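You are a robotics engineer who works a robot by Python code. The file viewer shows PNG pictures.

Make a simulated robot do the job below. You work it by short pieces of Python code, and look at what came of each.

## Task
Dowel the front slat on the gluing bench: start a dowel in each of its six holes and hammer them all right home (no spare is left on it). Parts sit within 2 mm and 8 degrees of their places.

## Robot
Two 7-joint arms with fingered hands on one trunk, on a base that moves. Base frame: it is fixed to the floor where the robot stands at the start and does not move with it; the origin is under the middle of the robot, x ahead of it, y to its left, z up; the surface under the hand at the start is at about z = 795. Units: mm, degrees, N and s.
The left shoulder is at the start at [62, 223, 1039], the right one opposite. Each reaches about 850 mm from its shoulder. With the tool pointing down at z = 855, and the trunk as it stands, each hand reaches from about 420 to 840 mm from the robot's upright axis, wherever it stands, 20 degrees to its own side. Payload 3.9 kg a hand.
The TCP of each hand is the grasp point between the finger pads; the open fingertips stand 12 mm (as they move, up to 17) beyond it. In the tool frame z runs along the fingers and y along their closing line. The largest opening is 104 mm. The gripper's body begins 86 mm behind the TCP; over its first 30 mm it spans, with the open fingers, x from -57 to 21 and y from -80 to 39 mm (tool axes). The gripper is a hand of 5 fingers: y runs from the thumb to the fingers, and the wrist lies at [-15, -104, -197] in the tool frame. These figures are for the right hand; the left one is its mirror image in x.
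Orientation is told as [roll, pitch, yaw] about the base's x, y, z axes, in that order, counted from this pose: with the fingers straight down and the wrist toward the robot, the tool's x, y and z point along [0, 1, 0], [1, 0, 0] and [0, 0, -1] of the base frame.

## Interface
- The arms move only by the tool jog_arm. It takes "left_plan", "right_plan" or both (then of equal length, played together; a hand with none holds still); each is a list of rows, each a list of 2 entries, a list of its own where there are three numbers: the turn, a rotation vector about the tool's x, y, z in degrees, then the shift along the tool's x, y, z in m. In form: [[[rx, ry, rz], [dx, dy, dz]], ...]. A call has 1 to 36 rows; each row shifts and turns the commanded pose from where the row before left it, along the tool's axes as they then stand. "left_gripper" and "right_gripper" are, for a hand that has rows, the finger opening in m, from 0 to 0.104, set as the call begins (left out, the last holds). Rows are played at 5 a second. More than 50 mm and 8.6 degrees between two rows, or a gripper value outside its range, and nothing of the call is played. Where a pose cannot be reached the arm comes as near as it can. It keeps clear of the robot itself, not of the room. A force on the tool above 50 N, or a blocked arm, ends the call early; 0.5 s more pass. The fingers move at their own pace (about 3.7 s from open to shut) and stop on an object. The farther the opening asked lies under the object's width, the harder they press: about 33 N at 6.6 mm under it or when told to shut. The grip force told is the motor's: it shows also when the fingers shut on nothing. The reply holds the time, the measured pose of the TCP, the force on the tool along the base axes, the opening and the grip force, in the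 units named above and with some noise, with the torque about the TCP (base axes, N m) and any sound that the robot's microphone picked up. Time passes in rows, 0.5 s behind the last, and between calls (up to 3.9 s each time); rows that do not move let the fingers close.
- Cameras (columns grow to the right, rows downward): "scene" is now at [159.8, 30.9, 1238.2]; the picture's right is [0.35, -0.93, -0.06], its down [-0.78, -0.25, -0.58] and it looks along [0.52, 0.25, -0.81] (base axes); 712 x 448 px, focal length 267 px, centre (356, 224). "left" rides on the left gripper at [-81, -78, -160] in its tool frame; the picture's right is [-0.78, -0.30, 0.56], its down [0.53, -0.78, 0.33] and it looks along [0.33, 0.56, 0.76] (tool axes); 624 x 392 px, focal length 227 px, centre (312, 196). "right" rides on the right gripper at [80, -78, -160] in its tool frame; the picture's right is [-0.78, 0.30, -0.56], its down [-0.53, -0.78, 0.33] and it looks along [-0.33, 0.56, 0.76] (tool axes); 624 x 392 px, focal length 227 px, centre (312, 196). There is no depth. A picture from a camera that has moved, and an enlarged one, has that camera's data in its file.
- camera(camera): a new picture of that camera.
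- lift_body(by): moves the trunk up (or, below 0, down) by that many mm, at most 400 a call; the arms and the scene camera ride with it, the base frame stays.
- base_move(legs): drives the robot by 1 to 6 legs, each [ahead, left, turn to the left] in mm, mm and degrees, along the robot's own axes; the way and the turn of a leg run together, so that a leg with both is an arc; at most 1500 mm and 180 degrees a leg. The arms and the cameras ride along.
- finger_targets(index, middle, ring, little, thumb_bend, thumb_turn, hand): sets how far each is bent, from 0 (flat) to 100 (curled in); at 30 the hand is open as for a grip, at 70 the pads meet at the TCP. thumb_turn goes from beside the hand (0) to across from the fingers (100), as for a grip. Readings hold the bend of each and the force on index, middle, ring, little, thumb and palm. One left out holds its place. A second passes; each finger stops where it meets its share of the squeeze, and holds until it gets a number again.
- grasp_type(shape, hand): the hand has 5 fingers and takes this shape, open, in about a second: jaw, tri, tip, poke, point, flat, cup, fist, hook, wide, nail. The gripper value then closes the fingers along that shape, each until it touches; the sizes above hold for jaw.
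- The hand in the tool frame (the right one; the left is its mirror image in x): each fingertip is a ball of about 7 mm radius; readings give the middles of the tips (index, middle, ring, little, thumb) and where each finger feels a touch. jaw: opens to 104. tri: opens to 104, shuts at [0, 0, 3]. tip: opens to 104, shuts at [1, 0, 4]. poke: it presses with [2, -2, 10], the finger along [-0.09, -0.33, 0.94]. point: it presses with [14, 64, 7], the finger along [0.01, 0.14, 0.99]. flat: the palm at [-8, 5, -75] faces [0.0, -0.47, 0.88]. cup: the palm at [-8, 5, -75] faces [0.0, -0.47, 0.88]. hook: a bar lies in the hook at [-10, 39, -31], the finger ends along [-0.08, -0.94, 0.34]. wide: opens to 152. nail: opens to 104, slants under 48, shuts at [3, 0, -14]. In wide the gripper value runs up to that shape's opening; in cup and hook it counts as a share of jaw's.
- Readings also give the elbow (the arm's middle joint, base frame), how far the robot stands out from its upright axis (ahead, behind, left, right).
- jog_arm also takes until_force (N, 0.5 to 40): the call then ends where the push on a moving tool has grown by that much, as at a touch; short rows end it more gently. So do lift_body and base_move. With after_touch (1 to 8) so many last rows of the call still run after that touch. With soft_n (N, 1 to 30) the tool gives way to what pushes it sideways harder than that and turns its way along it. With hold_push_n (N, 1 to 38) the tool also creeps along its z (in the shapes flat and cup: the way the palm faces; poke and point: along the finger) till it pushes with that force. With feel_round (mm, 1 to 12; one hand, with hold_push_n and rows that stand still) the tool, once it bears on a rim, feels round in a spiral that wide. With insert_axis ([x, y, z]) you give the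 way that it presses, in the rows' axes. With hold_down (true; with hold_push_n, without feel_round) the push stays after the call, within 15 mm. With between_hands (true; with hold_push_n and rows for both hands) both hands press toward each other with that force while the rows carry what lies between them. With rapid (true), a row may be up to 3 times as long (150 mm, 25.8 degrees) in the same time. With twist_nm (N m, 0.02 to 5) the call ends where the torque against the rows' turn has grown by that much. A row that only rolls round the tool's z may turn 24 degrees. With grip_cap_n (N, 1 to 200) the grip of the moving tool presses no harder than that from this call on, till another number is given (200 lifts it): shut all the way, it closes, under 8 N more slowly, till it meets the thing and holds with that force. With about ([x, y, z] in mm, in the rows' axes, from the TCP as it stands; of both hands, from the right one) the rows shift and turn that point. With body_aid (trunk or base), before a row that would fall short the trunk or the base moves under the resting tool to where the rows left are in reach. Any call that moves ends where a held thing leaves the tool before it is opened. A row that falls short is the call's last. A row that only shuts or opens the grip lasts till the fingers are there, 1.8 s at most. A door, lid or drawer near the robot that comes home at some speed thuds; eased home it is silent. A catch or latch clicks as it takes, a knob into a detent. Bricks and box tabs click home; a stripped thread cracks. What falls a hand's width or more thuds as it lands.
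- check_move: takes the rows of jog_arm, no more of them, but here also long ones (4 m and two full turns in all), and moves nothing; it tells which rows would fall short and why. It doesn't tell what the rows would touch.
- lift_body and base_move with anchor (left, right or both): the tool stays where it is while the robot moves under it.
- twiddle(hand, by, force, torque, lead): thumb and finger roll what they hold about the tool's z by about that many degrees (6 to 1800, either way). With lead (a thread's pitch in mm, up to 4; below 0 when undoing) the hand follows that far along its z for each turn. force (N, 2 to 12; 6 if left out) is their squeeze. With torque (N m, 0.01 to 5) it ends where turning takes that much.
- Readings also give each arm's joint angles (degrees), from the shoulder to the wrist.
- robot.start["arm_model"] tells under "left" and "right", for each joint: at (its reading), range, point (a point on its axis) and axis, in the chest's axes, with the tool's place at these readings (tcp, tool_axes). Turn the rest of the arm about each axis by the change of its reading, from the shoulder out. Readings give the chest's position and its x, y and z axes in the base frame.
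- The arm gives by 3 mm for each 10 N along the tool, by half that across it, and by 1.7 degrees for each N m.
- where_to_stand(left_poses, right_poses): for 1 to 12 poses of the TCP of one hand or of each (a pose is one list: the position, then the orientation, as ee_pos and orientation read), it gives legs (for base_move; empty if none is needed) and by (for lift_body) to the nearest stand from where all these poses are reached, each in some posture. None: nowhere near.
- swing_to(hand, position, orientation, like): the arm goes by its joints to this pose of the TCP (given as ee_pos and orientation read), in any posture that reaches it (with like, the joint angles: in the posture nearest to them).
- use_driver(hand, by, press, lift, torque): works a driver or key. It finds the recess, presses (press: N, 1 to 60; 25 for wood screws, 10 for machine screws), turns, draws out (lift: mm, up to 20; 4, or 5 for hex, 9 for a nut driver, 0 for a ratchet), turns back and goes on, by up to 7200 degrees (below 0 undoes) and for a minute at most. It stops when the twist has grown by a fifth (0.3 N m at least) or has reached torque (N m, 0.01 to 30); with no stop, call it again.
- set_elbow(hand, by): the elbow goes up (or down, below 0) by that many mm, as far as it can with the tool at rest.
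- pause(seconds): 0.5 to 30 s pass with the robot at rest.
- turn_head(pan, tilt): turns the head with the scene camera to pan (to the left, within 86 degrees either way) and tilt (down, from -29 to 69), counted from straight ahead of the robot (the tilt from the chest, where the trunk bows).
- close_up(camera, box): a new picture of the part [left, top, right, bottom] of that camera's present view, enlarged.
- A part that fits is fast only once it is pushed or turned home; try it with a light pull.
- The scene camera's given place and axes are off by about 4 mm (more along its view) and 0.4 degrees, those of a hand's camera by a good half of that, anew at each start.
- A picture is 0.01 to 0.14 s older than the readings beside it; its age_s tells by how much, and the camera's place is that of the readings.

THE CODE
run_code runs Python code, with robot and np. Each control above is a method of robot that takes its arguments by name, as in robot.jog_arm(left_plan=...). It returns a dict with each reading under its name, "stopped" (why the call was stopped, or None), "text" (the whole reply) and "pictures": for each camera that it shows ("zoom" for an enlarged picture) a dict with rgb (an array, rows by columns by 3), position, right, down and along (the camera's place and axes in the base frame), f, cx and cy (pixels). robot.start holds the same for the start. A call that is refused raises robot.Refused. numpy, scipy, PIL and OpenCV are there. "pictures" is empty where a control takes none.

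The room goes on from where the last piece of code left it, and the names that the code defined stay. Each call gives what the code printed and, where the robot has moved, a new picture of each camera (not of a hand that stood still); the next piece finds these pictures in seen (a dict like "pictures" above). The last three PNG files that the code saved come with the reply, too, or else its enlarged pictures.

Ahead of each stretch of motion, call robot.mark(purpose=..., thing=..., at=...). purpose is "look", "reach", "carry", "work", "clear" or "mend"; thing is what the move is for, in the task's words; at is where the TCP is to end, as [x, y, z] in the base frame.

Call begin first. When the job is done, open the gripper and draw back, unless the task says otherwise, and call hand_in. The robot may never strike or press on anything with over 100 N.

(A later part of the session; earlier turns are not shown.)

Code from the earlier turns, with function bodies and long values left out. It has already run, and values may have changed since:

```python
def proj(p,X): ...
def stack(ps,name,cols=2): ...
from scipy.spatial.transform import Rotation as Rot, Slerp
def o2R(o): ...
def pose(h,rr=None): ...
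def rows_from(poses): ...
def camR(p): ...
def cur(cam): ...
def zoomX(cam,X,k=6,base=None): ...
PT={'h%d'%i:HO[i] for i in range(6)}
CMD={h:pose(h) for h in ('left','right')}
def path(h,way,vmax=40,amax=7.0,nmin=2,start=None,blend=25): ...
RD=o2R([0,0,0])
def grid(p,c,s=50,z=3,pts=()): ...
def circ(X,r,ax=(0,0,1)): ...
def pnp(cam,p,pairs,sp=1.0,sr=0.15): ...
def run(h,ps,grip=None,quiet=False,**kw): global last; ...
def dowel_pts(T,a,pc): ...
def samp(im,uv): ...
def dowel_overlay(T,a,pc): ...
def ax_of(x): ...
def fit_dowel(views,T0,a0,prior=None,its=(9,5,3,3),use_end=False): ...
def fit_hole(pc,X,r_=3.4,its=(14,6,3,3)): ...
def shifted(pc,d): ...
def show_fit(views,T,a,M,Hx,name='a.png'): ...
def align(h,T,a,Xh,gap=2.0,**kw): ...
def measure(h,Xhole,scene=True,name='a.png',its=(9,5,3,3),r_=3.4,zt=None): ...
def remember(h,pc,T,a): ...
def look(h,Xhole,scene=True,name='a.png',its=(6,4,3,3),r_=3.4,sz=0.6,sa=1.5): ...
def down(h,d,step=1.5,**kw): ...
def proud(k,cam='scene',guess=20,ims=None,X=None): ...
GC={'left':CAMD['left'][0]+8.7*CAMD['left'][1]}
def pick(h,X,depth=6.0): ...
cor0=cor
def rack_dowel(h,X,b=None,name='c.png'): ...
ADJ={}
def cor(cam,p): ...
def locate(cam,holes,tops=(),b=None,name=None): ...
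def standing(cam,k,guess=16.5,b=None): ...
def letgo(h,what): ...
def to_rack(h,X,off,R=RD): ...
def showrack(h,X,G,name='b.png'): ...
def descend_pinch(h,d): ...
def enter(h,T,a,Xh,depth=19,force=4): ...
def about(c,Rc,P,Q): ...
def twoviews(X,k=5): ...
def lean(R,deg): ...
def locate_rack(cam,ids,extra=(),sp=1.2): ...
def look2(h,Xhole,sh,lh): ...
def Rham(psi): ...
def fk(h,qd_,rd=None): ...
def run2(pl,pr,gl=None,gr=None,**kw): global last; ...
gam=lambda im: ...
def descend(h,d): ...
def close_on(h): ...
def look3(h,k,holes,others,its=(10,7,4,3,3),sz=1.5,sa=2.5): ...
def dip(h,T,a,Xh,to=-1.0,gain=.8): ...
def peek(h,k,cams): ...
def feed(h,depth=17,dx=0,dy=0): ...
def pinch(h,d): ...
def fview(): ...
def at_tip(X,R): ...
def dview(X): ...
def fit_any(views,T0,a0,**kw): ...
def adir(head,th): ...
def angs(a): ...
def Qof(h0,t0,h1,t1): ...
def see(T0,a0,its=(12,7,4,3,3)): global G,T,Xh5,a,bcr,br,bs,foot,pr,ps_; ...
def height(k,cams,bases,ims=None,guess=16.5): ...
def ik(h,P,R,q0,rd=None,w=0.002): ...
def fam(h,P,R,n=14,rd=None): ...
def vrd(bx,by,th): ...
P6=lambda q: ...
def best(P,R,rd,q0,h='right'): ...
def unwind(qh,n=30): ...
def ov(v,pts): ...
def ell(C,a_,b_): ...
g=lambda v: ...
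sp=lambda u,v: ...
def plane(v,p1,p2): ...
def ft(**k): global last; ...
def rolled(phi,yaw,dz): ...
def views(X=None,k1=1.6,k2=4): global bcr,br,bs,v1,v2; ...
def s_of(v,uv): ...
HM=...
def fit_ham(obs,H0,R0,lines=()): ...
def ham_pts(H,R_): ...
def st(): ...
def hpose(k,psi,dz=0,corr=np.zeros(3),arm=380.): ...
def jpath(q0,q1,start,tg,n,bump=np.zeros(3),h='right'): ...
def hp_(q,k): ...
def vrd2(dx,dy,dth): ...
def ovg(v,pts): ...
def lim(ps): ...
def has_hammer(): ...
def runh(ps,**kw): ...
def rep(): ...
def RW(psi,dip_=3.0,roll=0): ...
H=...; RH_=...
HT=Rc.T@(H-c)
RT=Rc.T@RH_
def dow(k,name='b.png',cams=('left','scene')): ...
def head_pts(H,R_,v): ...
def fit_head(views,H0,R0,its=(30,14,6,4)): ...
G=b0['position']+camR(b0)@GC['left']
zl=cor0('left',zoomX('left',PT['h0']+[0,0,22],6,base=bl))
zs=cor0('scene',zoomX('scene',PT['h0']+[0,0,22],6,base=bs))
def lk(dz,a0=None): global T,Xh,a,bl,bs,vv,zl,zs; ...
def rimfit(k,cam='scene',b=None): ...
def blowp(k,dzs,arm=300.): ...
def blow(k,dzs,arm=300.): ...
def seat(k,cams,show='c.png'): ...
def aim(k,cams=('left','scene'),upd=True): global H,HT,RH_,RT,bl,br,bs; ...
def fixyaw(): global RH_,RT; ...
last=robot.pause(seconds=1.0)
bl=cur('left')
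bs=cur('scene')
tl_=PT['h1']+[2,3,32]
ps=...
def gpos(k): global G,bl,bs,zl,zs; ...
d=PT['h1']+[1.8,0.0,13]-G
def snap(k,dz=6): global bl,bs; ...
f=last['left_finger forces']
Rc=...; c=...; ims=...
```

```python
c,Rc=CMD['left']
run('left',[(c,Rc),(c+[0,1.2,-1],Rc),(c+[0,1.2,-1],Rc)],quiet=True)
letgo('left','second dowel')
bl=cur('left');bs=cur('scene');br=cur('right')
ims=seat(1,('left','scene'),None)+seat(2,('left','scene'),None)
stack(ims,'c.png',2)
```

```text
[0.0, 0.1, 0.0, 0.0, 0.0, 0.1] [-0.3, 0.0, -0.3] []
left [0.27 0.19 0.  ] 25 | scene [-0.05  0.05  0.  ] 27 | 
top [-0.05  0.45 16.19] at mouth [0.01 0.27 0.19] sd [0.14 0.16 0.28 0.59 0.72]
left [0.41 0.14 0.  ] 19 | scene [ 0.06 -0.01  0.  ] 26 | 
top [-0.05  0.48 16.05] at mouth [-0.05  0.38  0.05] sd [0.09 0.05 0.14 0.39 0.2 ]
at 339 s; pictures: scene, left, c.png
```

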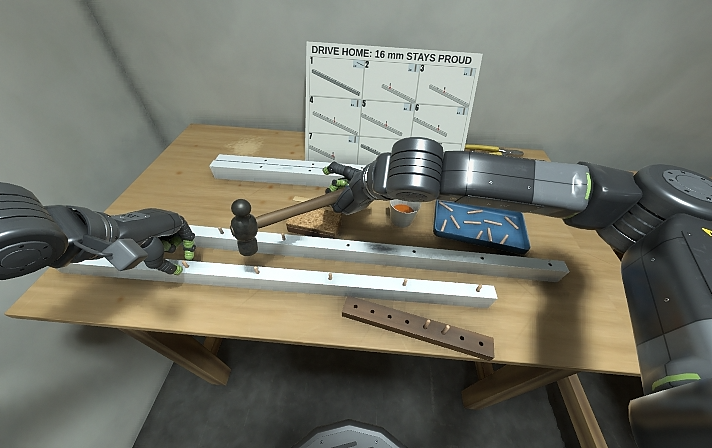

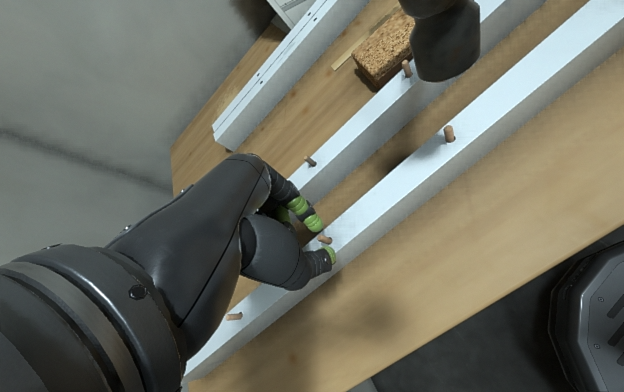

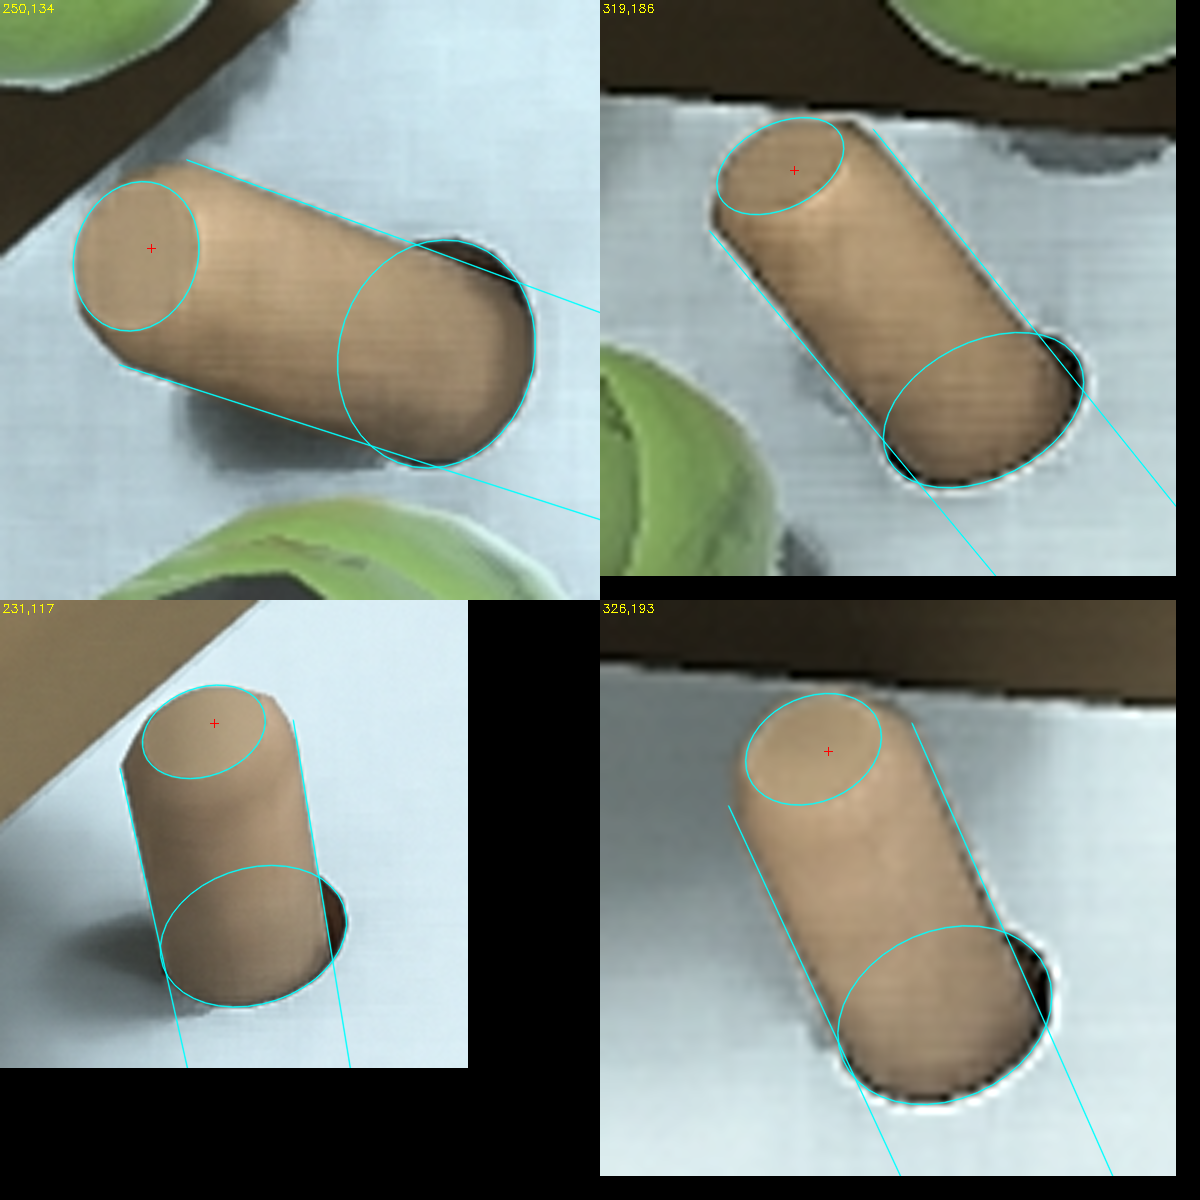

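```python
c,Rc=CMD['left']
robot.mark(purpose='clear',thing='second dowel',at=[360,400,900])
run('left',[(c,Rc),(c+[0,0,7],Rc)]+path('left',[(c+[-4,2,40],Rc),(np.array([345,395,905.]),o2R([-22,0,0]))],start=(c+[0,0,20],Rc),vmax=24,blend=14),quiet=True)
aim(2);fixyaw();aim(2)
CORR=2*RW(140)[:,0]
blow(2,[70,190])
r1=dict(last);P1=pose('right');pic1=[cur('right'),cur('scene')]
last=robot.pause(seconds=0.6);P2=pose('right');pic2=[cur('right'),cur('scene')]
print('residual deg',np.degrees(Rot.from_matrix(P2[1]@P1[1].T).as_rotvec()),P2[0]-P1[0],np.array(last['right_joint angles'])-r1['right_joint angles'],[q['age_s'] for q in pic1+pic2])
print(np.degrees(Rot.from_matrix(camR(pic2[0])@camR(pic1[0]).T).as_rotvec()))
stack([pic1[0],pic2[0]],'b.png',2)
```

```text
head moved [-4.13 -1.93  1.55  1.27] n [np.int64(33), np.int64(41)] face [424.79 248.82 905.86] normal [-0.11  0.07 -0.99]
axis turned [0.35 0.25 0.84]
head moved [ 0.33 -0.18 -0.05  0.07] n [np.int64(34), np.int64(46)] face [424.81 248.82 905.86] normal [-0.12  0.07 -0.99]
t 342.2 stopped: None
ee_pos [662.7, 155.8, 949.0] | orientation [-84.1, 54.4, 146.3] | ft_force [0.6, -0.1, -4.8] | moment [-0.16, -0.68, 0.01] | gripper_width 46.2 | finger_force 25.3 | finger forces [0.1, 0.0, 13.7, 7.9, 11.5, 17.6] | fingertips [[6.2, -5.1, -56.8], [-9.1, -7.2, -56.2], [-22.2, -4.5, -60.7], [-29.1, -19.2, -65.0], [-20.6, -12.5, -3.8]] | joint angles [91.8, 51.0, -76.3, 108.6, -101.3, 41.2, 53.1]
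  + right_touch : [None, None, [-19.2, -6.3, -64.9], [-46.0, 9.4, -72.0], [5.8, -16.1, -74.8]]
  + right joints allow a turn about the tool's z of : [170.0, -130.0]
['time_s: 342.2']
residual deg [-0.06 -0.2  -0.12] [-0.8  1.3  0. ] [ 0.   0.   0.   0.  -0.1  0.  -0.1] [0.107, 0.114, 0.108, 0.115]
[-0.01 -0.31  0.  ]
at 343 s; pictures: scene, right, left, a.png, b.png
```

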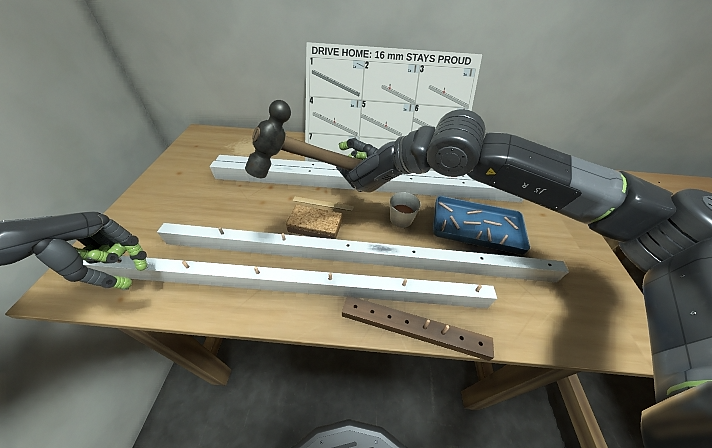

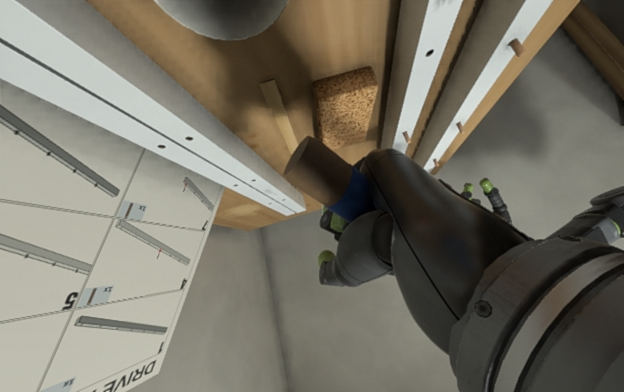

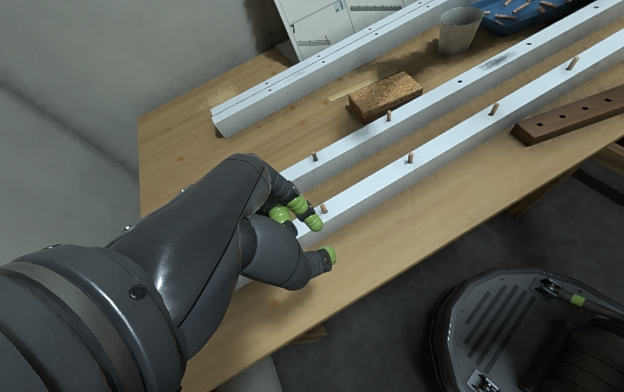

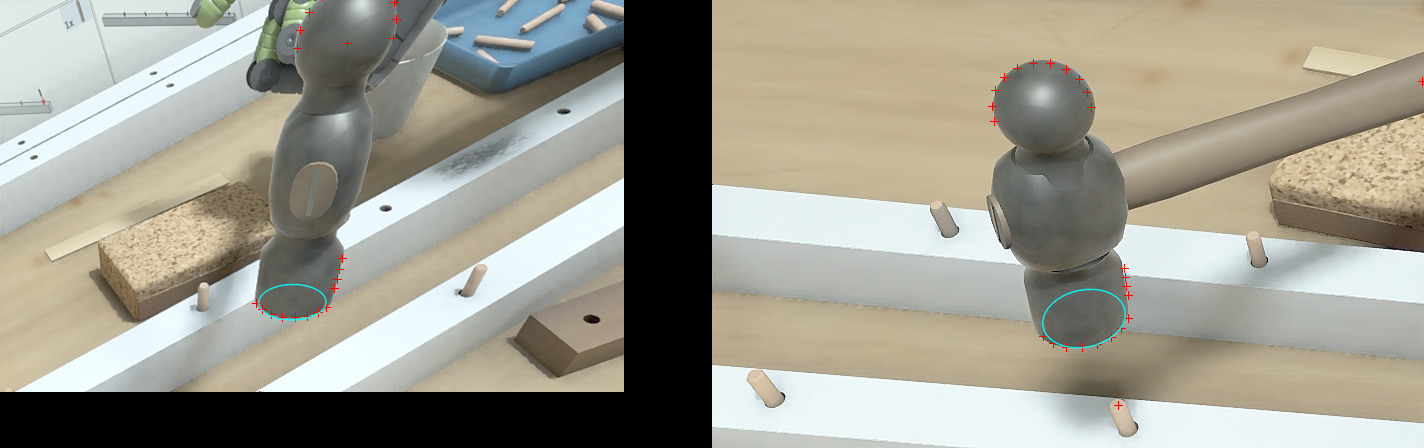

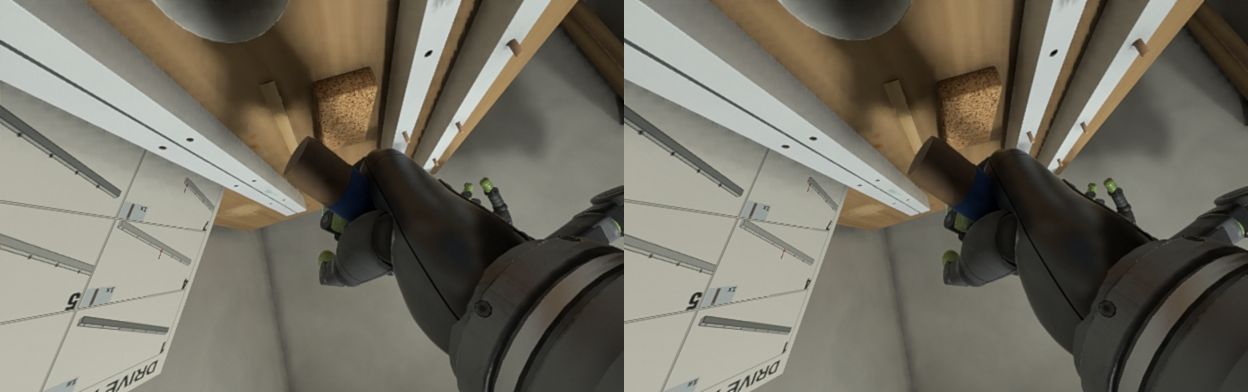

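```python
def hpose(k,psi,dz=0,corr=np.zeros(3),arm=300.,dip_=3.0):
    top=PT['h%d'%k]+[0,0,16]+corr;R_=RW(psi,dip_)@RT.T;c_=top-R_@(HT+RT@HM['face']);u=RW(psi,0)[:,0]
    return about(c_,R_,top-arm*u,Rot.from_rotvec(np.cross(u,[0,0,1])*dz/arm).as_matrix())
robot.mark(purpose='work',thing='hammer dowel 3 home',at=[float(v) for v in hpose(2,140)[0]])
ps=[CMD['right'],hpose(2,140,88,CORR),hpose(2,140,-43,CORR),hpose(2,140,-12,CORR*.5,dip_=2),hpose(2,140,-4,dip_=1)];print(lim(ps))
run('right',ps,rapid=True)
aim(2,upd=False);print('face-top',H+RH_@HM['face']-PT['h2']-[0,0,16])
```

```text
(4, np.float64(25.01894453429101), np.float64(46.09082968178151))
t 344.1 stopped: None
ee_pos [636.5, 178.2, 892.1] | orientation [-2.0, 86.4, -132.7] | ft_force [-0.3, -1.0, -2.7] | moment [-0.17, -0.54, 0.02] | gripper_width 46.5 | finger_force 22.6 | finger forces [0.6, 0.0, 13.8, 5.9, 8.6, 15.6] | fingertips [[6.4, -5.9, -58.0], [-9.1, -7.2, -56.2], [-21.1, -4.3, -59.5], [-29.5, -20.6, -67.8], [-20.6, -12.5, -3.8]] | joint angles [92.9, 40.2, -87.0, 115.7, -138.0, 62.4, 62.2]
  + right_touch : [[5.9, -5.4, -64.3], None, [-17.9, -6.0, -64.8], [-45.3, 8.2, -71.6], [5.6, -15.6, -73.9]]
  + right joints allow a turn about the tool's z of : [200.0, -100.0]
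head moved [1.51 0.74 5.5  1.61] n [np.int64(37), np.int64(17)] face [427.88 252.81 851.49] normal [ 0.01 -0.04 -1.  ]
face-top [ 0.63 -0.35  1.53]
at 344 s; pictures: scene, right, a.png
```

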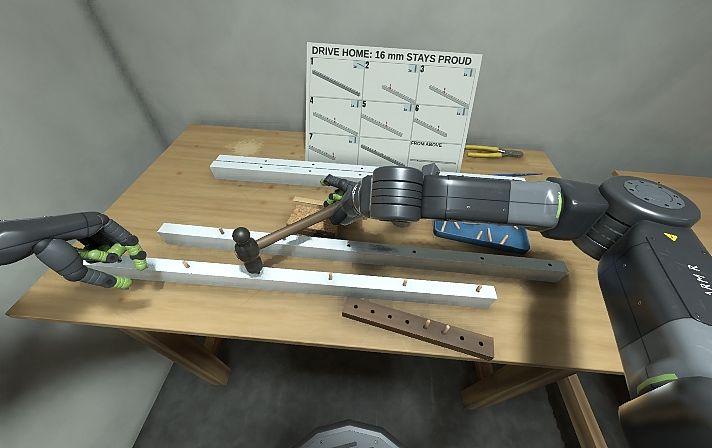

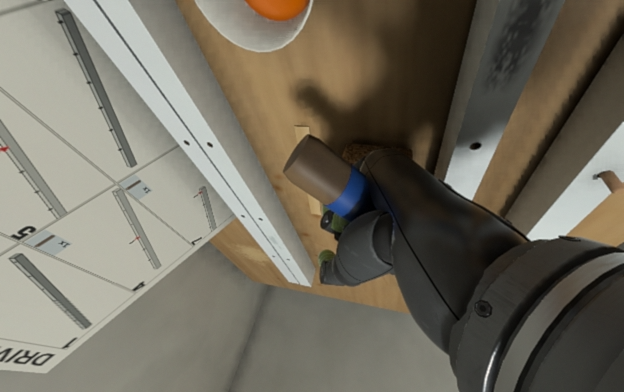

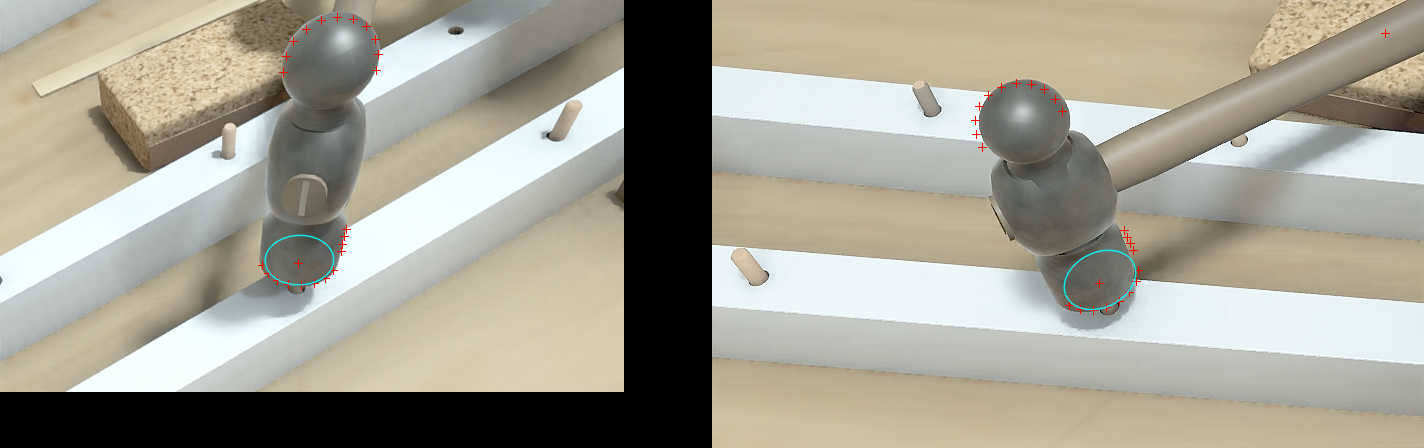

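```python
BALL=H+RH_@HM['ball'];print(BALL)
PALM=np.array([8,5,-75.]);RP=o2R([0,-28.1,0])
def palm_at(X,R=None):
    R=RP if R is None else R
    return np.array(X,float)-R@PALM,R
top=np.array([BALL[0],BALL[1]+1,948.])
ps=path('left',[palm_at(top+[-5,25,45]),palm_at(top+[0,0,18])],vmax=26,amax=6,blend=18)
ck=robot.check_move(left_plan=rows_from(ps+[palm_at(top-[0,0,22])]))['text'];print(ck,np.round(ik('left',*palm_at(top),np.array(last['left_joint angles']))[0]))
if ck.startswith('every'):
    robot.mark(purpose='reach',thing='hammer head',at=[float(v) for v in palm_at(top)[0]])
    last=robot.grasp_type(shape='flat',hand='left')
    run('left',ps);print(last['right_finger forces'])
    bs=cur('scene');bl=cur('left');br=cur('right')
    stack([v for v in (zoomX('scene',top-[0,0,30],3,base=bs),zoomX('left',top,2,base=bl)) if v],'a.png',2)
```

```text
[426.92 256.22 937.05]
every row is in reach
left fingertips at the last pose, as now bent (base frame): [[474.0, 249.0, 862.0], [433.0, 258.0, 898.0], [426.0, 274.0, 904.0], [422.0, 286.0, 909.0], [447.0, 249.0, 848.0]] [ 62.  46. -57. 139.  21. -72.  55.]
t 348.1 stopped: None
ee_pos [458.8, 249.6, 898.0] | orientation [-0.3, -28.1, 0.3] | ft_force [0.1, 0.2, 0.1] | moment [-0.02, 0.02, 0.0] | gripper_width 95.7 | finger_force 0.1 | finger forces [0.0, 0.0, 0.0, 0.0, 0.1, 0.0] | fingertips [[-10.6, 95.9, -24.6], [10.9, 105.4, -18.9], [33.0, 97.5, -24.1], [54.5, 75.2, -36.7], [-40.8, 55.0, -47.3]] | joint angles [70.7, 47.7, -62.3, 139.8, 25.0, -72.5, 60.4]
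  + right_touch : [[6.2, -4.3, -63.4], None, [-16.9, -5.9, -64.2], [-44.9, 7.3, -69.7], [6.2, -16.1, -74.3]]
  + left joints allow a turn about the tool's z of : [250.0, -40.0]
[0.5, 0.1, 13.6, 6.1, 7.4, 15.4]
at 348 s; pictures: scene, left, a.png
```

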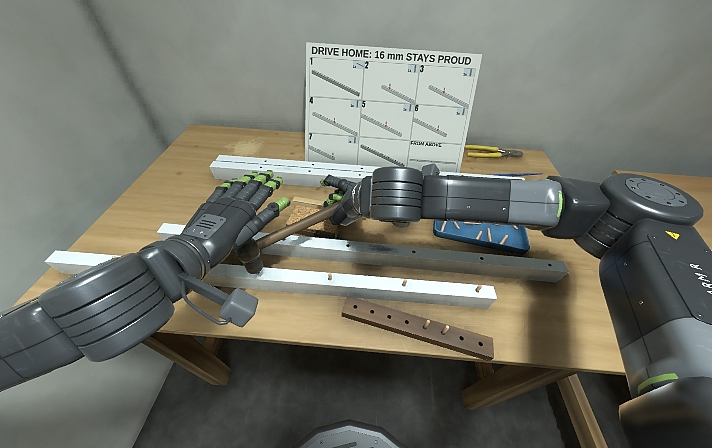

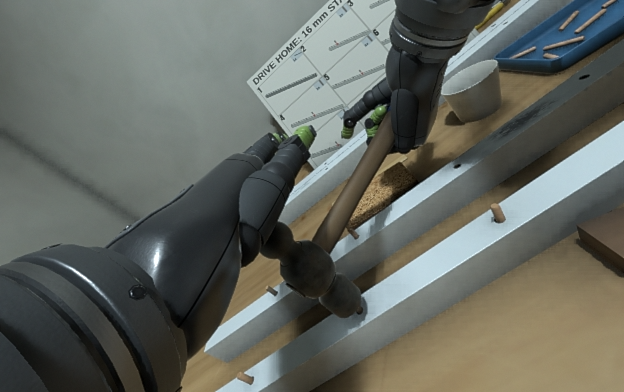

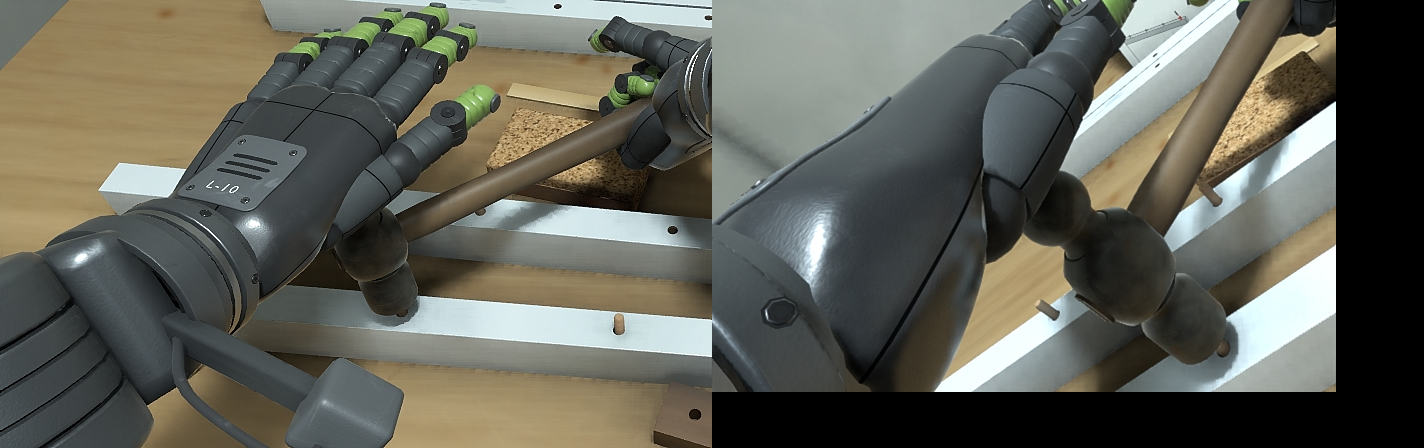

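```python
c,Rc=CMD['left']
run('left',[(c,Rc)]+[(c+[0,0,-z],Rc) for z in (3,7,11,14,16,18,20,22,24,26)],until_force=3);print(last.get('left_touch'))
def look2():
    global bs,bl
    bs=cur('scene');bl=cur('left');X=PT['h2']+[0,0,35]
    vv=[cor0('scene',zoomX('scene',X,6,base=bs)),cor0('left',zoomX('left',X,3.5,base=bl))]
    stack([ovg(v,[circ(PT['h2']+[0,0,16],12.1),circ(PT['h2'],3.4),PT['h2']+[0,0,101.3]]) for v in vv],'a.png',2)
look2()
```

```text
t 350.7 stopped: stopped in row 10 (left hand): the force on the tool changed by as much as was asked; the commanded pose now lies on the row's line, as far along as the tool got
ee_pos [457.4, 249.8, 877.5] | orientation [-0.3, -27.9, 0.3] | ft_force [1.2, -0.5, 2.2] | moment [0.06, 0.12, 0.0] | gripper_width 95.7 | finger_force 0.1 | finger forces [0.1, 0.1, 0.1, 0.0, 0.1, 2.2] | fingertips [[-10.6, 95.9, -24.6], [10.9, 105.4, -18.9], [33.0, 97.5, -24.1], [54.5, 75.2, -36.7], [-39.9, 55.9, -47.2]] | joint angles [67.3, 48.0, -63.6, 139.5, 20.9, -70.7, 60.6]
  + right_touch : [[6.4, -4.7, -64.0], None, [-17.3, -6.7, -63.7], [-44.7, 8.1, -70.8], [6.1, -15.8, -73.8]]
  + left joints allow a turn about the tool's z of : [250.0, -50.0]
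  + stopped in row 10 (left hand) : the force on the tool changed by as much as was asked; the commanded pose now lies on the row's line, as far along as the tool got
None
at 351 s; pictures: scene, left, a.png
```

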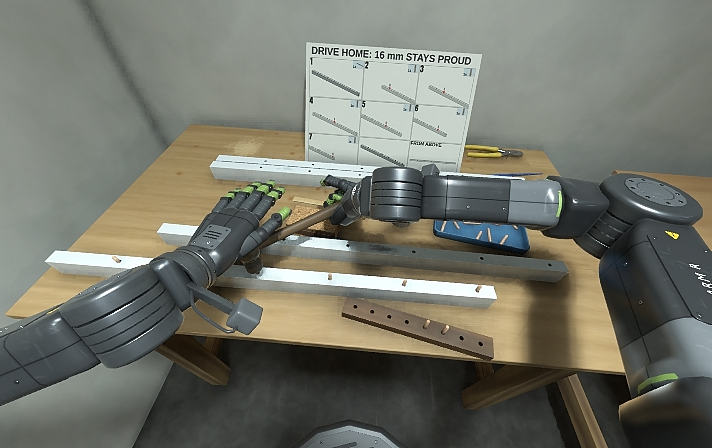

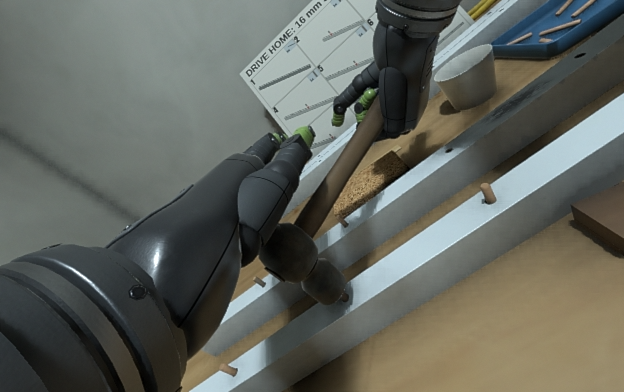

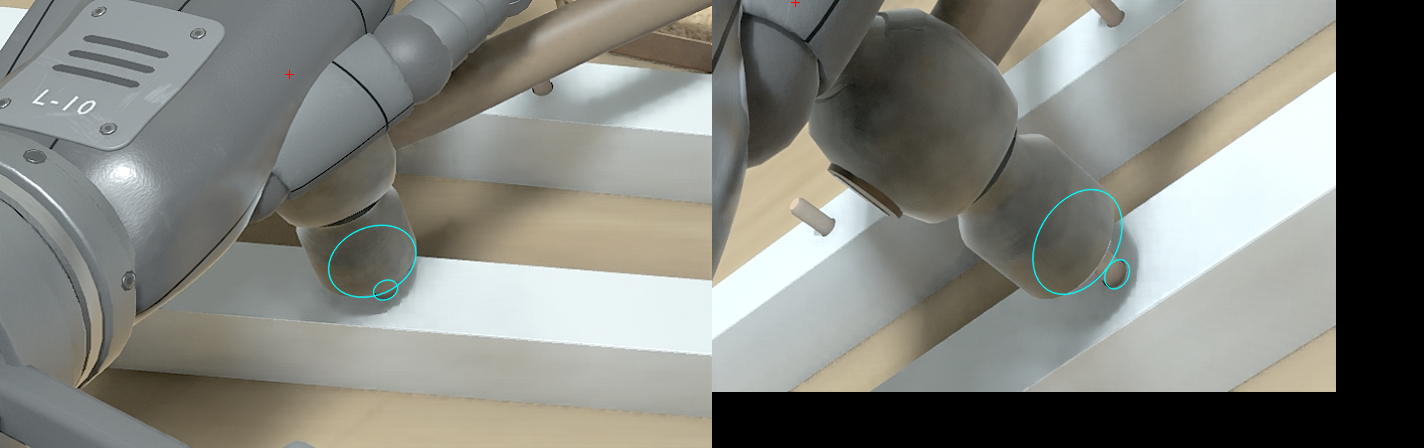

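```python
c,Rc=CMD['left']
robot.mark(purpose='work',thing='push the third dowel home through the hammer',at=[float(v) for v in c-[0,0,12]])
run('left',[(c,Rc)]+[(c+[0,0,-z],Rc) for z in (1.5,3.2,5,5,5,5)]);F=np.array(last['left_mean force']);print(F,last['right_mean force'],last['left_finger forces'])
if last['stopped'] is None and np.linalg.norm(F[:2])<0.2*F[2]+1:
    k_=(F[2]-2.2)/5;d=min(12,(45-F[2])/k_);print(k_,d);c,Rc=CMD['left']
    run('left',[(c,Rc)]+[(c+[0,0,-d*s],Rc) for s in (.25,.5,.75,1,1,1,1,1)]);print(last.get('left_mean force'),last.get('right_mean force'),last['left_finger forces'])
print([l for l in last['text'].split('\n') if not l.startswith(('left','right','chest','trunk','robot x','stands','head'))])
look2()
```

```text
t 351.9 stopped: None
ee_pos [459.8, 248.9, 876.0] | orientation [-0.2, -27.9, 0.3] | ft_force [-0.1, 0.1, 9.0] | moment [0.08, 0.25, 0.0] | gripper_width 95.7 | finger_force 0.0 | finger forces [0.0, 0.0, 0.0, 0.1, 0.0, 8.3] | fingertips [[-10.6, 95.9, -24.6], [10.9, 105.4, -18.9], [33.0, 97.5, -24.1], [54.5, 75.2, -36.7], [-39.9, 55.9, -47.2]] | joint angles [67.1, 47.8, -63.7, 139.2, 20.6, -70.6, 60.5]
  + left_mean force : [0.42, -0.6, 8.32]
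  + right_mean force : [-0.54, 0.29, -2.73]
  + right_touch : [[6.3, -3.7, -63.9], None, [-16.9, -6.0, -63.8], [-44.1, 8.1, -70.0], [6.4, -16.1, -73.3]]
  + left joints allow a turn about the tool's z of : [250.0, -50.0]
[ 0.42 -0.6   8.32] [-0.54, 0.29, -2.73] [0.0, 0.0, 0.0, 0.1, 0.0, 8.3]
1.224 12
t 353.7 stopped: None
ee_pos [457.6, 248.4, 874.9] | orientation [0.5, -27.9, -0.3] | ft_force [2.0, 0.5, 31.6] | moment [0.2, 0.97, -0.04] | gripper_width 95.7 | finger_force 0.0 | finger forces [0.0, 0.0, 0.0, 0.0, 0.1, 30.9] | fingertips [[-10.6, 95.9, -24.6], [10.9, 105.4, -18.9], [33.0, 97.5, -24.1], [54.5, 75.2, -36.7], [-39.9, 55.9, -47.2]] | joint angles [66.8, 47.8, -63.9, 139.2, 20.2, -70.6, 60.0]
  + left_mean force : [2.42, 0.45, 31.77]
  + right_mean force : [-0.98, 0.47, -2.8]
  + right_touch : [[6.0, -5.1, -63.3], None, [-17.3, -6.0, -62.9], [-44.7, 7.9, -70.3], [6.4, -15.5, -73.1]]
  + left joints allow a turn about the tool's z of : [300.0, -50.0]
[2.42, 0.45, 31.77] [-0.98, 0.47, -2.8] [0.0, 0.0, 0.0, 0.0, 0.1, 30.9]
['time_s: 353.7']
at 354 s; pictures: scene, a.png
```

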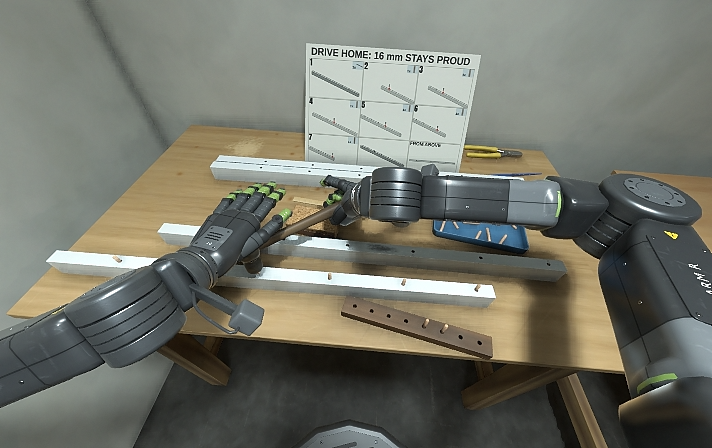

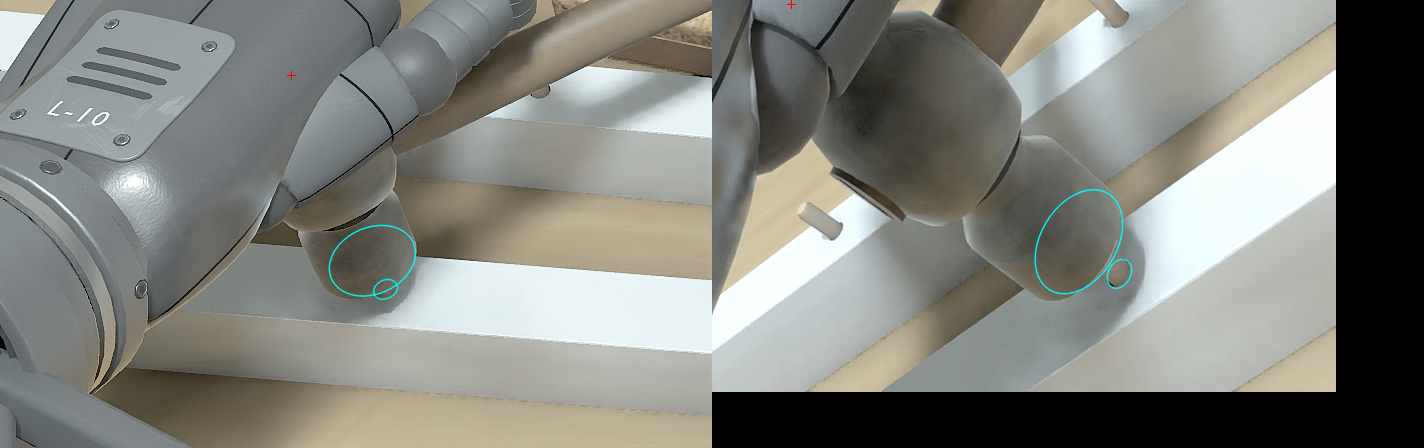

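```python
c,Rc=CMD['left']
run('left',[(c,Rc)]+[(c+[0.5*s,0,-7.6*s],Rc) for s in (.35,.7,1,1,1,1)]);print(last.get('left_mean force'),last.get('right_mean force'))
print([l for l in last['text'].split('\n') if not l.startswith(('left','right','chest','trunk','robot x','stands','head'))])
look2()
c,Rc=CMD['left'];LP=(np.array([372,330,925.]),o2R([-8,-10,0]))
robot.mark(purpose='clear',thing='hammer head',at=[float(v) for v in LP[0]])
pl_=[(c,Rc),(c+[0,0,10],Rc),(c+[0,0,28],Rc)]+path('left',[(c+[-8,20,85],Rc),(c+[-40,75,88],o2R([-4,-20,0])),LP],start=(c+[0,0,50],Rc),vmax=26,blend=18)
print(robot.check_move(left_plan=rows_from(pl_))['text'].split('\n')[0])
```

```text
t 355.0 stopped: None
ee_pos [457.7, 248.7, 874.5] | orientation [0.6, -28.0, -0.5] | ft_force [1.2, 0.4, 45.0] | moment [0.27, 1.29, -0.03] | gripper_width 95.7 | finger_force 0.0 | finger forces [0.0, 0.1, 0.0, 0.0, 0.0, 42.4] | fingertips [[-10.6, 95.9, -24.6], [10.9, 105.4, -18.9], [33.0, 97.5, -24.1], [54.5, 75.2, -36.7], [-39.9, 55.9, -47.2]] | joint angles [66.6, 47.8, -63.9, 138.9, 20.1, -70.3, 59.7]
  + left_mean force : [1.95, -0.17, 44.63]
  + right_mean force : [-0.37, -0.04, -3.66]
  + right_touch : [[6.2, -4.0, -64.7], None, [-17.3, -5.5, -63.8], [-44.7, 8.4, -70.8], [5.7, -15.9, -74.0]]
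  + left joints allow a turn about the tool's z of : [300.0, -50.0]
[1.95, -0.17, 44.63] [-0.37, -0.04, -3.66]
['time_s: 355.0']
every row is in reach
at 355 s; pictures: scene, a.png
```

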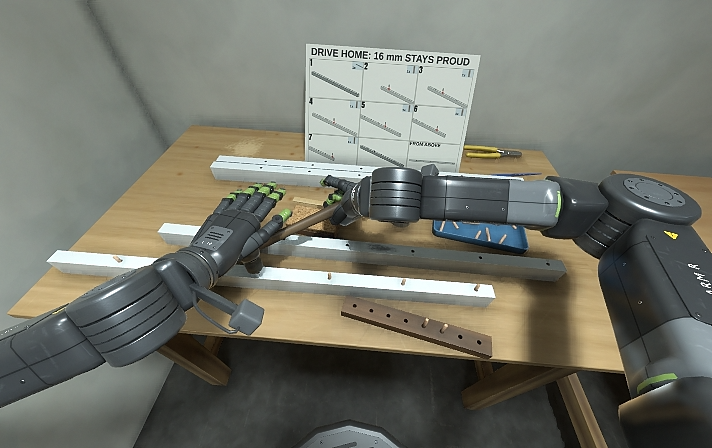

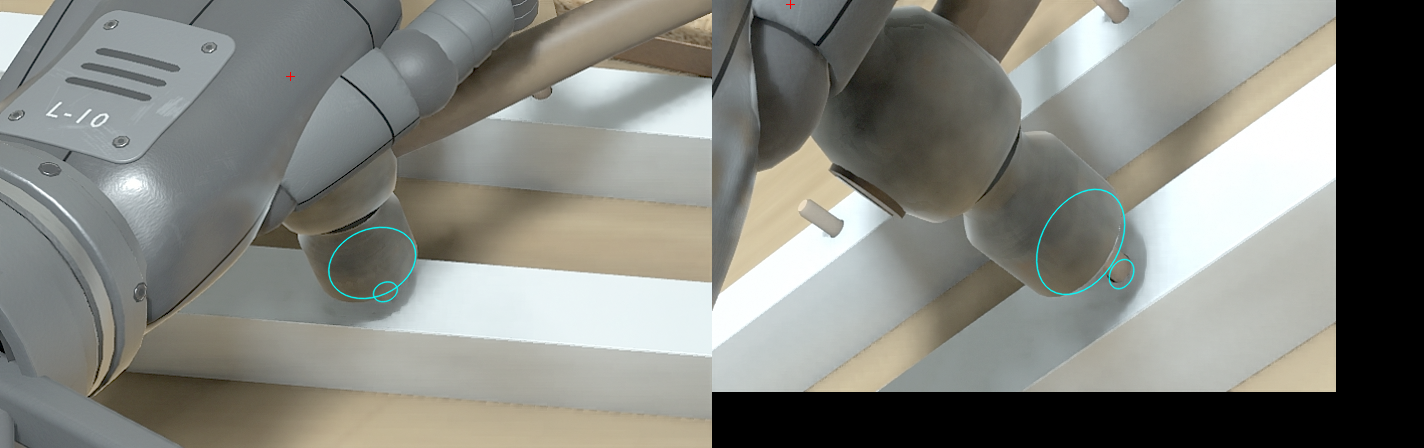

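```python
c,Rc=CMD['left'];tl_=PT['h2']+[2,3,75]
pl_=[(c,Rc),(c+[0,0,10],Rc),(c+[0,0,28],Rc),(c+[0,0,52],Rc),(c+[0,2,72],Rc),(c+[0,4,80],Rc),(c+[0,5,82],Rc),(c+[0,5,82],Rc)]
pl_+=path('left',[(tl_,RD)],start=pl_[-1],vmax=26,amax=6.5)[1:]
pr_=[CMD['right']]*4+path('right',[hpose(2,140,24),hpose(3,140,50)],vmax=28,blend=14)[1:]
robot.mark(purpose='reach',thing='third dowel, for a light pull',at=[float(v) for v in PT['h2']+[2,3,14]])
run2(pl_,pr_)
last=robot.grasp_type(shape='tip',hand='left')
bl=cur('left');bs=cur('scene');br=cur('right')
ims=seat(2,('left','scene'),None)+seat(3,('left','scene'),None)
stack(ims,'c.png',2)
```

```text
t 358.7 stopped: None
ee_pos [431.0, 254.5, 908.9] | orientation [0.2, -0.1, -0.3] | ft_force [-0.2, 0.4, -1.1] | moment [0.01, 0.0, 0.01] | gripper_width 95.7 | finger_force 0.0 | finger forces [0.0, 0.0, 0.1, 0.0, 0.0, 0.0] | fingertips [[-10.6, 95.9, -24.6], [10.9, 105.4, -18.9], [33.0, 97.5, -24.1], [54.5, 75.2, -36.7], [-39.9, 55.9, -47.2]] | joint angles [85.8, 40.8, -59.5, 128.0, 62.7, -91.8, 52.2]
  + right_touch : [[6.8, -5.4, -63.7], None, [-16.8, -5.5, -63.7], [-45.0, 8.0, -70.9], [5.6, -16.2, -73.3]]
  + left joints allow a turn about the tool's z of : [210.0, -150.0]
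  + right joints allow a turn about the tool's z of : [210.0, -60.0]
t 358.7 stopped: None
ee_pos [663.1, 44.9, 914.6] | orientation [-67.6, 80.9, 161.9] | ft_force [-0.2, -0.3, -4.3] | moment [-0.27, -0.79, -0.01] | gripper_width 46.3 | finger_force 25.2 | finger forces [0.6, 0.0, 13.8, 9.6, 9.9, 16.0] | fingertips [[6.4, -5.9, -58.0], [-9.1, -7.2, -56.2], [-21.1, -4.3, -59.5], [-29.5, -20.6, -67.8], [-21.8, -11.7, -3.2]] | joint angles [94.4, 67.1, -84.8, 123.4, -118.8, 47.1, 46.7]
  + right_touch : [[6.8, -5.4, -63.7], None, [-16.8, -5.5, -63.7], [-45.0, 8.0, -70.9], [5.6, -16.2, -73.3]]
  + left joints allow a turn about the tool's z of : [210.0, -150.0]
  + right joints allow a turn about the tool's z of : [210.0, -60.0]
left [-0.92  1.45  0.  ] 12 | scene [-0.16 -0.2   0.  ] 15 | 
top [-0.47 -0.69 16.24] at mouth [-0.33 -0.45  0.24] sd [0.24 0.26 0.61 1.17 1.25]
left [-0.99  2.02  0.  ] 19 | scene [-0.12 -0.11  0.  ] 20 | 
top [-0.46 -0.66 16.66] at mouth [-0.53 -0.53  0.67] sd [0.13 0.06 0.25 0.55 0.27]
at 360 s; pictures: scene, right, left, c.png
```

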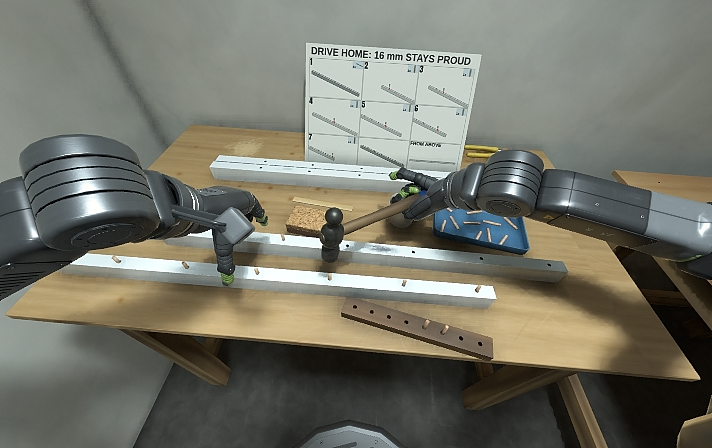

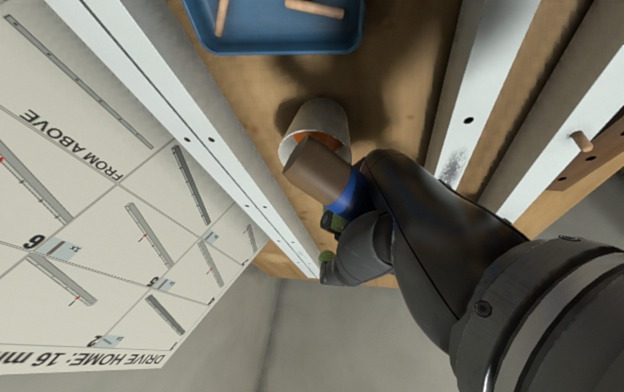

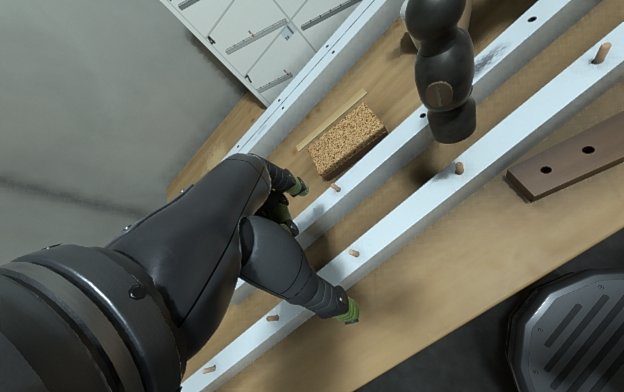

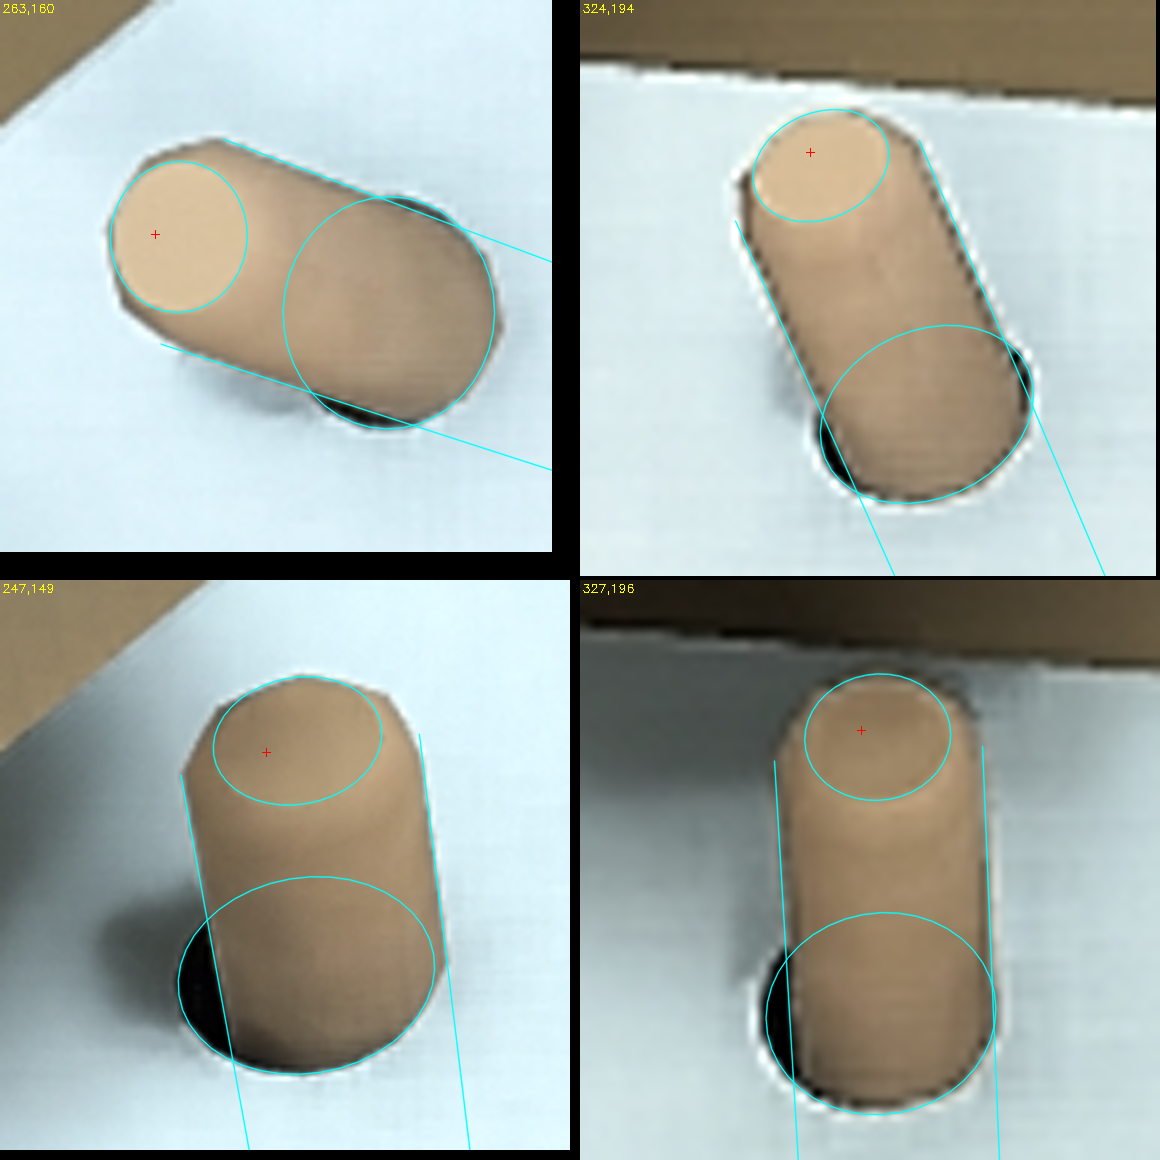

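```python
c,Rc=CMD['left'];tl_=PT['h2']+[1,3,32]
run('left',path('left',[(tl_,RD)],vmax=3.6),grip=15,quiet=True)
gpos(2)
d=PT['h2']+[1.6,-0.5,13.2]-G;c,Rc=CMD['left'];assert np.linalg.norm(d[:2])<5
run('left',[(c,Rc)]+[(c+[d[0]*min(1,2.2*s),d[1]*min(1,2.2*s),d[2]*s],Rc) for s in (.15,.4,.65,.85,1)],until_force=3)
gpos(2)
def pulltest(k):
    d=PT['h%d'%k]+[1.6,-0.7,12.3]-G;print(d);assert np.linalg.norm(d)<3.5
    c,Rc=CMD['left']
    run('left',[(c,Rc)]+[(c+d,Rc)]*7,grip=0,grip_cap_n=6,quiet=True);print(last['left_finger forces'],last.get('left_touch'),last.get('left_mean force'))
    ims=snap(k);f=last['left_finger forces']
    if f[0]>2.5 and f[4]>2.5:
        c,Rc=CMD['left']
        robot.mark(purpose='work',thing='light pull on dowel %d'%(k+1),at=[float(v) for v in c+[0,0,3]])
        run('left',[(c,Rc)]+[(c+[0,0,z],Rc) for z in (.8,1.7,2.6,3.4,3.4,3.4,3.4)],until_force=4,quiet=True);print(last['left_finger forces'],last.get('left_touch'),last.get('left_mean force'))
        ims+=snap(k)
    stack(ims,'a.png',2)
pulltest(2)
```

```text
h2 [-0.84 -0.03  0.  ] 12
h3 [-1.15  0.58  0.  ] 19
[ 0.37 -0.25  0.83  0.04 -0.02 -0.07] G-hole [ 3.27 -0.54 29.81]
t 364.6 stopped: None
ee_pos [428.2, 254.1, 849.5] | orientation [0.2, -0.1, -0.3] | ft_force [0.0, 0.4, 0.0] | moment [0.0, 0.01, -0.02] | gripper_width 16.1 | finger_force 0.0 | finger forces [0.0, 0.0, 0.1, 0.0, 0.1, 0.0] | fingertips [[-1.1, 14.2, 4.0], [9.0, -2.8, -47.7], [24.7, -7.9, -55.5], [36.3, -8.0, -62.6], [-0.2, -15.1, 3.0]] | joint angles [77.9, 42.8, -63.7, 129.9, 53.4, -86.5, 52.4]
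  + right_touch : [[5.8, -4.9, -64.7], None, [-17.3, -5.3, -63.4], [-44.6, 7.3, -71.0], [6.2, -15.1, -73.9]]
  + left joints allow a turn about the tool's z of : [220.0, -110.0]
h2 [-0.84 -0.4   0.  ] 12
h3 [-0.92  0.42  0.  ] 19
[ 0.19 -0.1   0.98  0.05 -0.02  0.  ] G-hole [ 1.87 -0.39 13.49]
[-0.27 -0.31 -1.19]
[7.0, 0.0, 0.1, 0.0, 6.7, 0.0] [[-1.5, 3.5, 4.5], None, None, None, [-0.1, -2.9, 3.3]] [-0.31, 0.07, 0.79]
[6.2, 0.0, 0.0, 0.0, 6.5, 0.0] [[-2.0, 3.3, 3.6], None, None, None, [-0.3, -2.8, 3.8]] [-0.26, 0.18, -0.12]
at 368 s; pictures: scene, left, a.png
```

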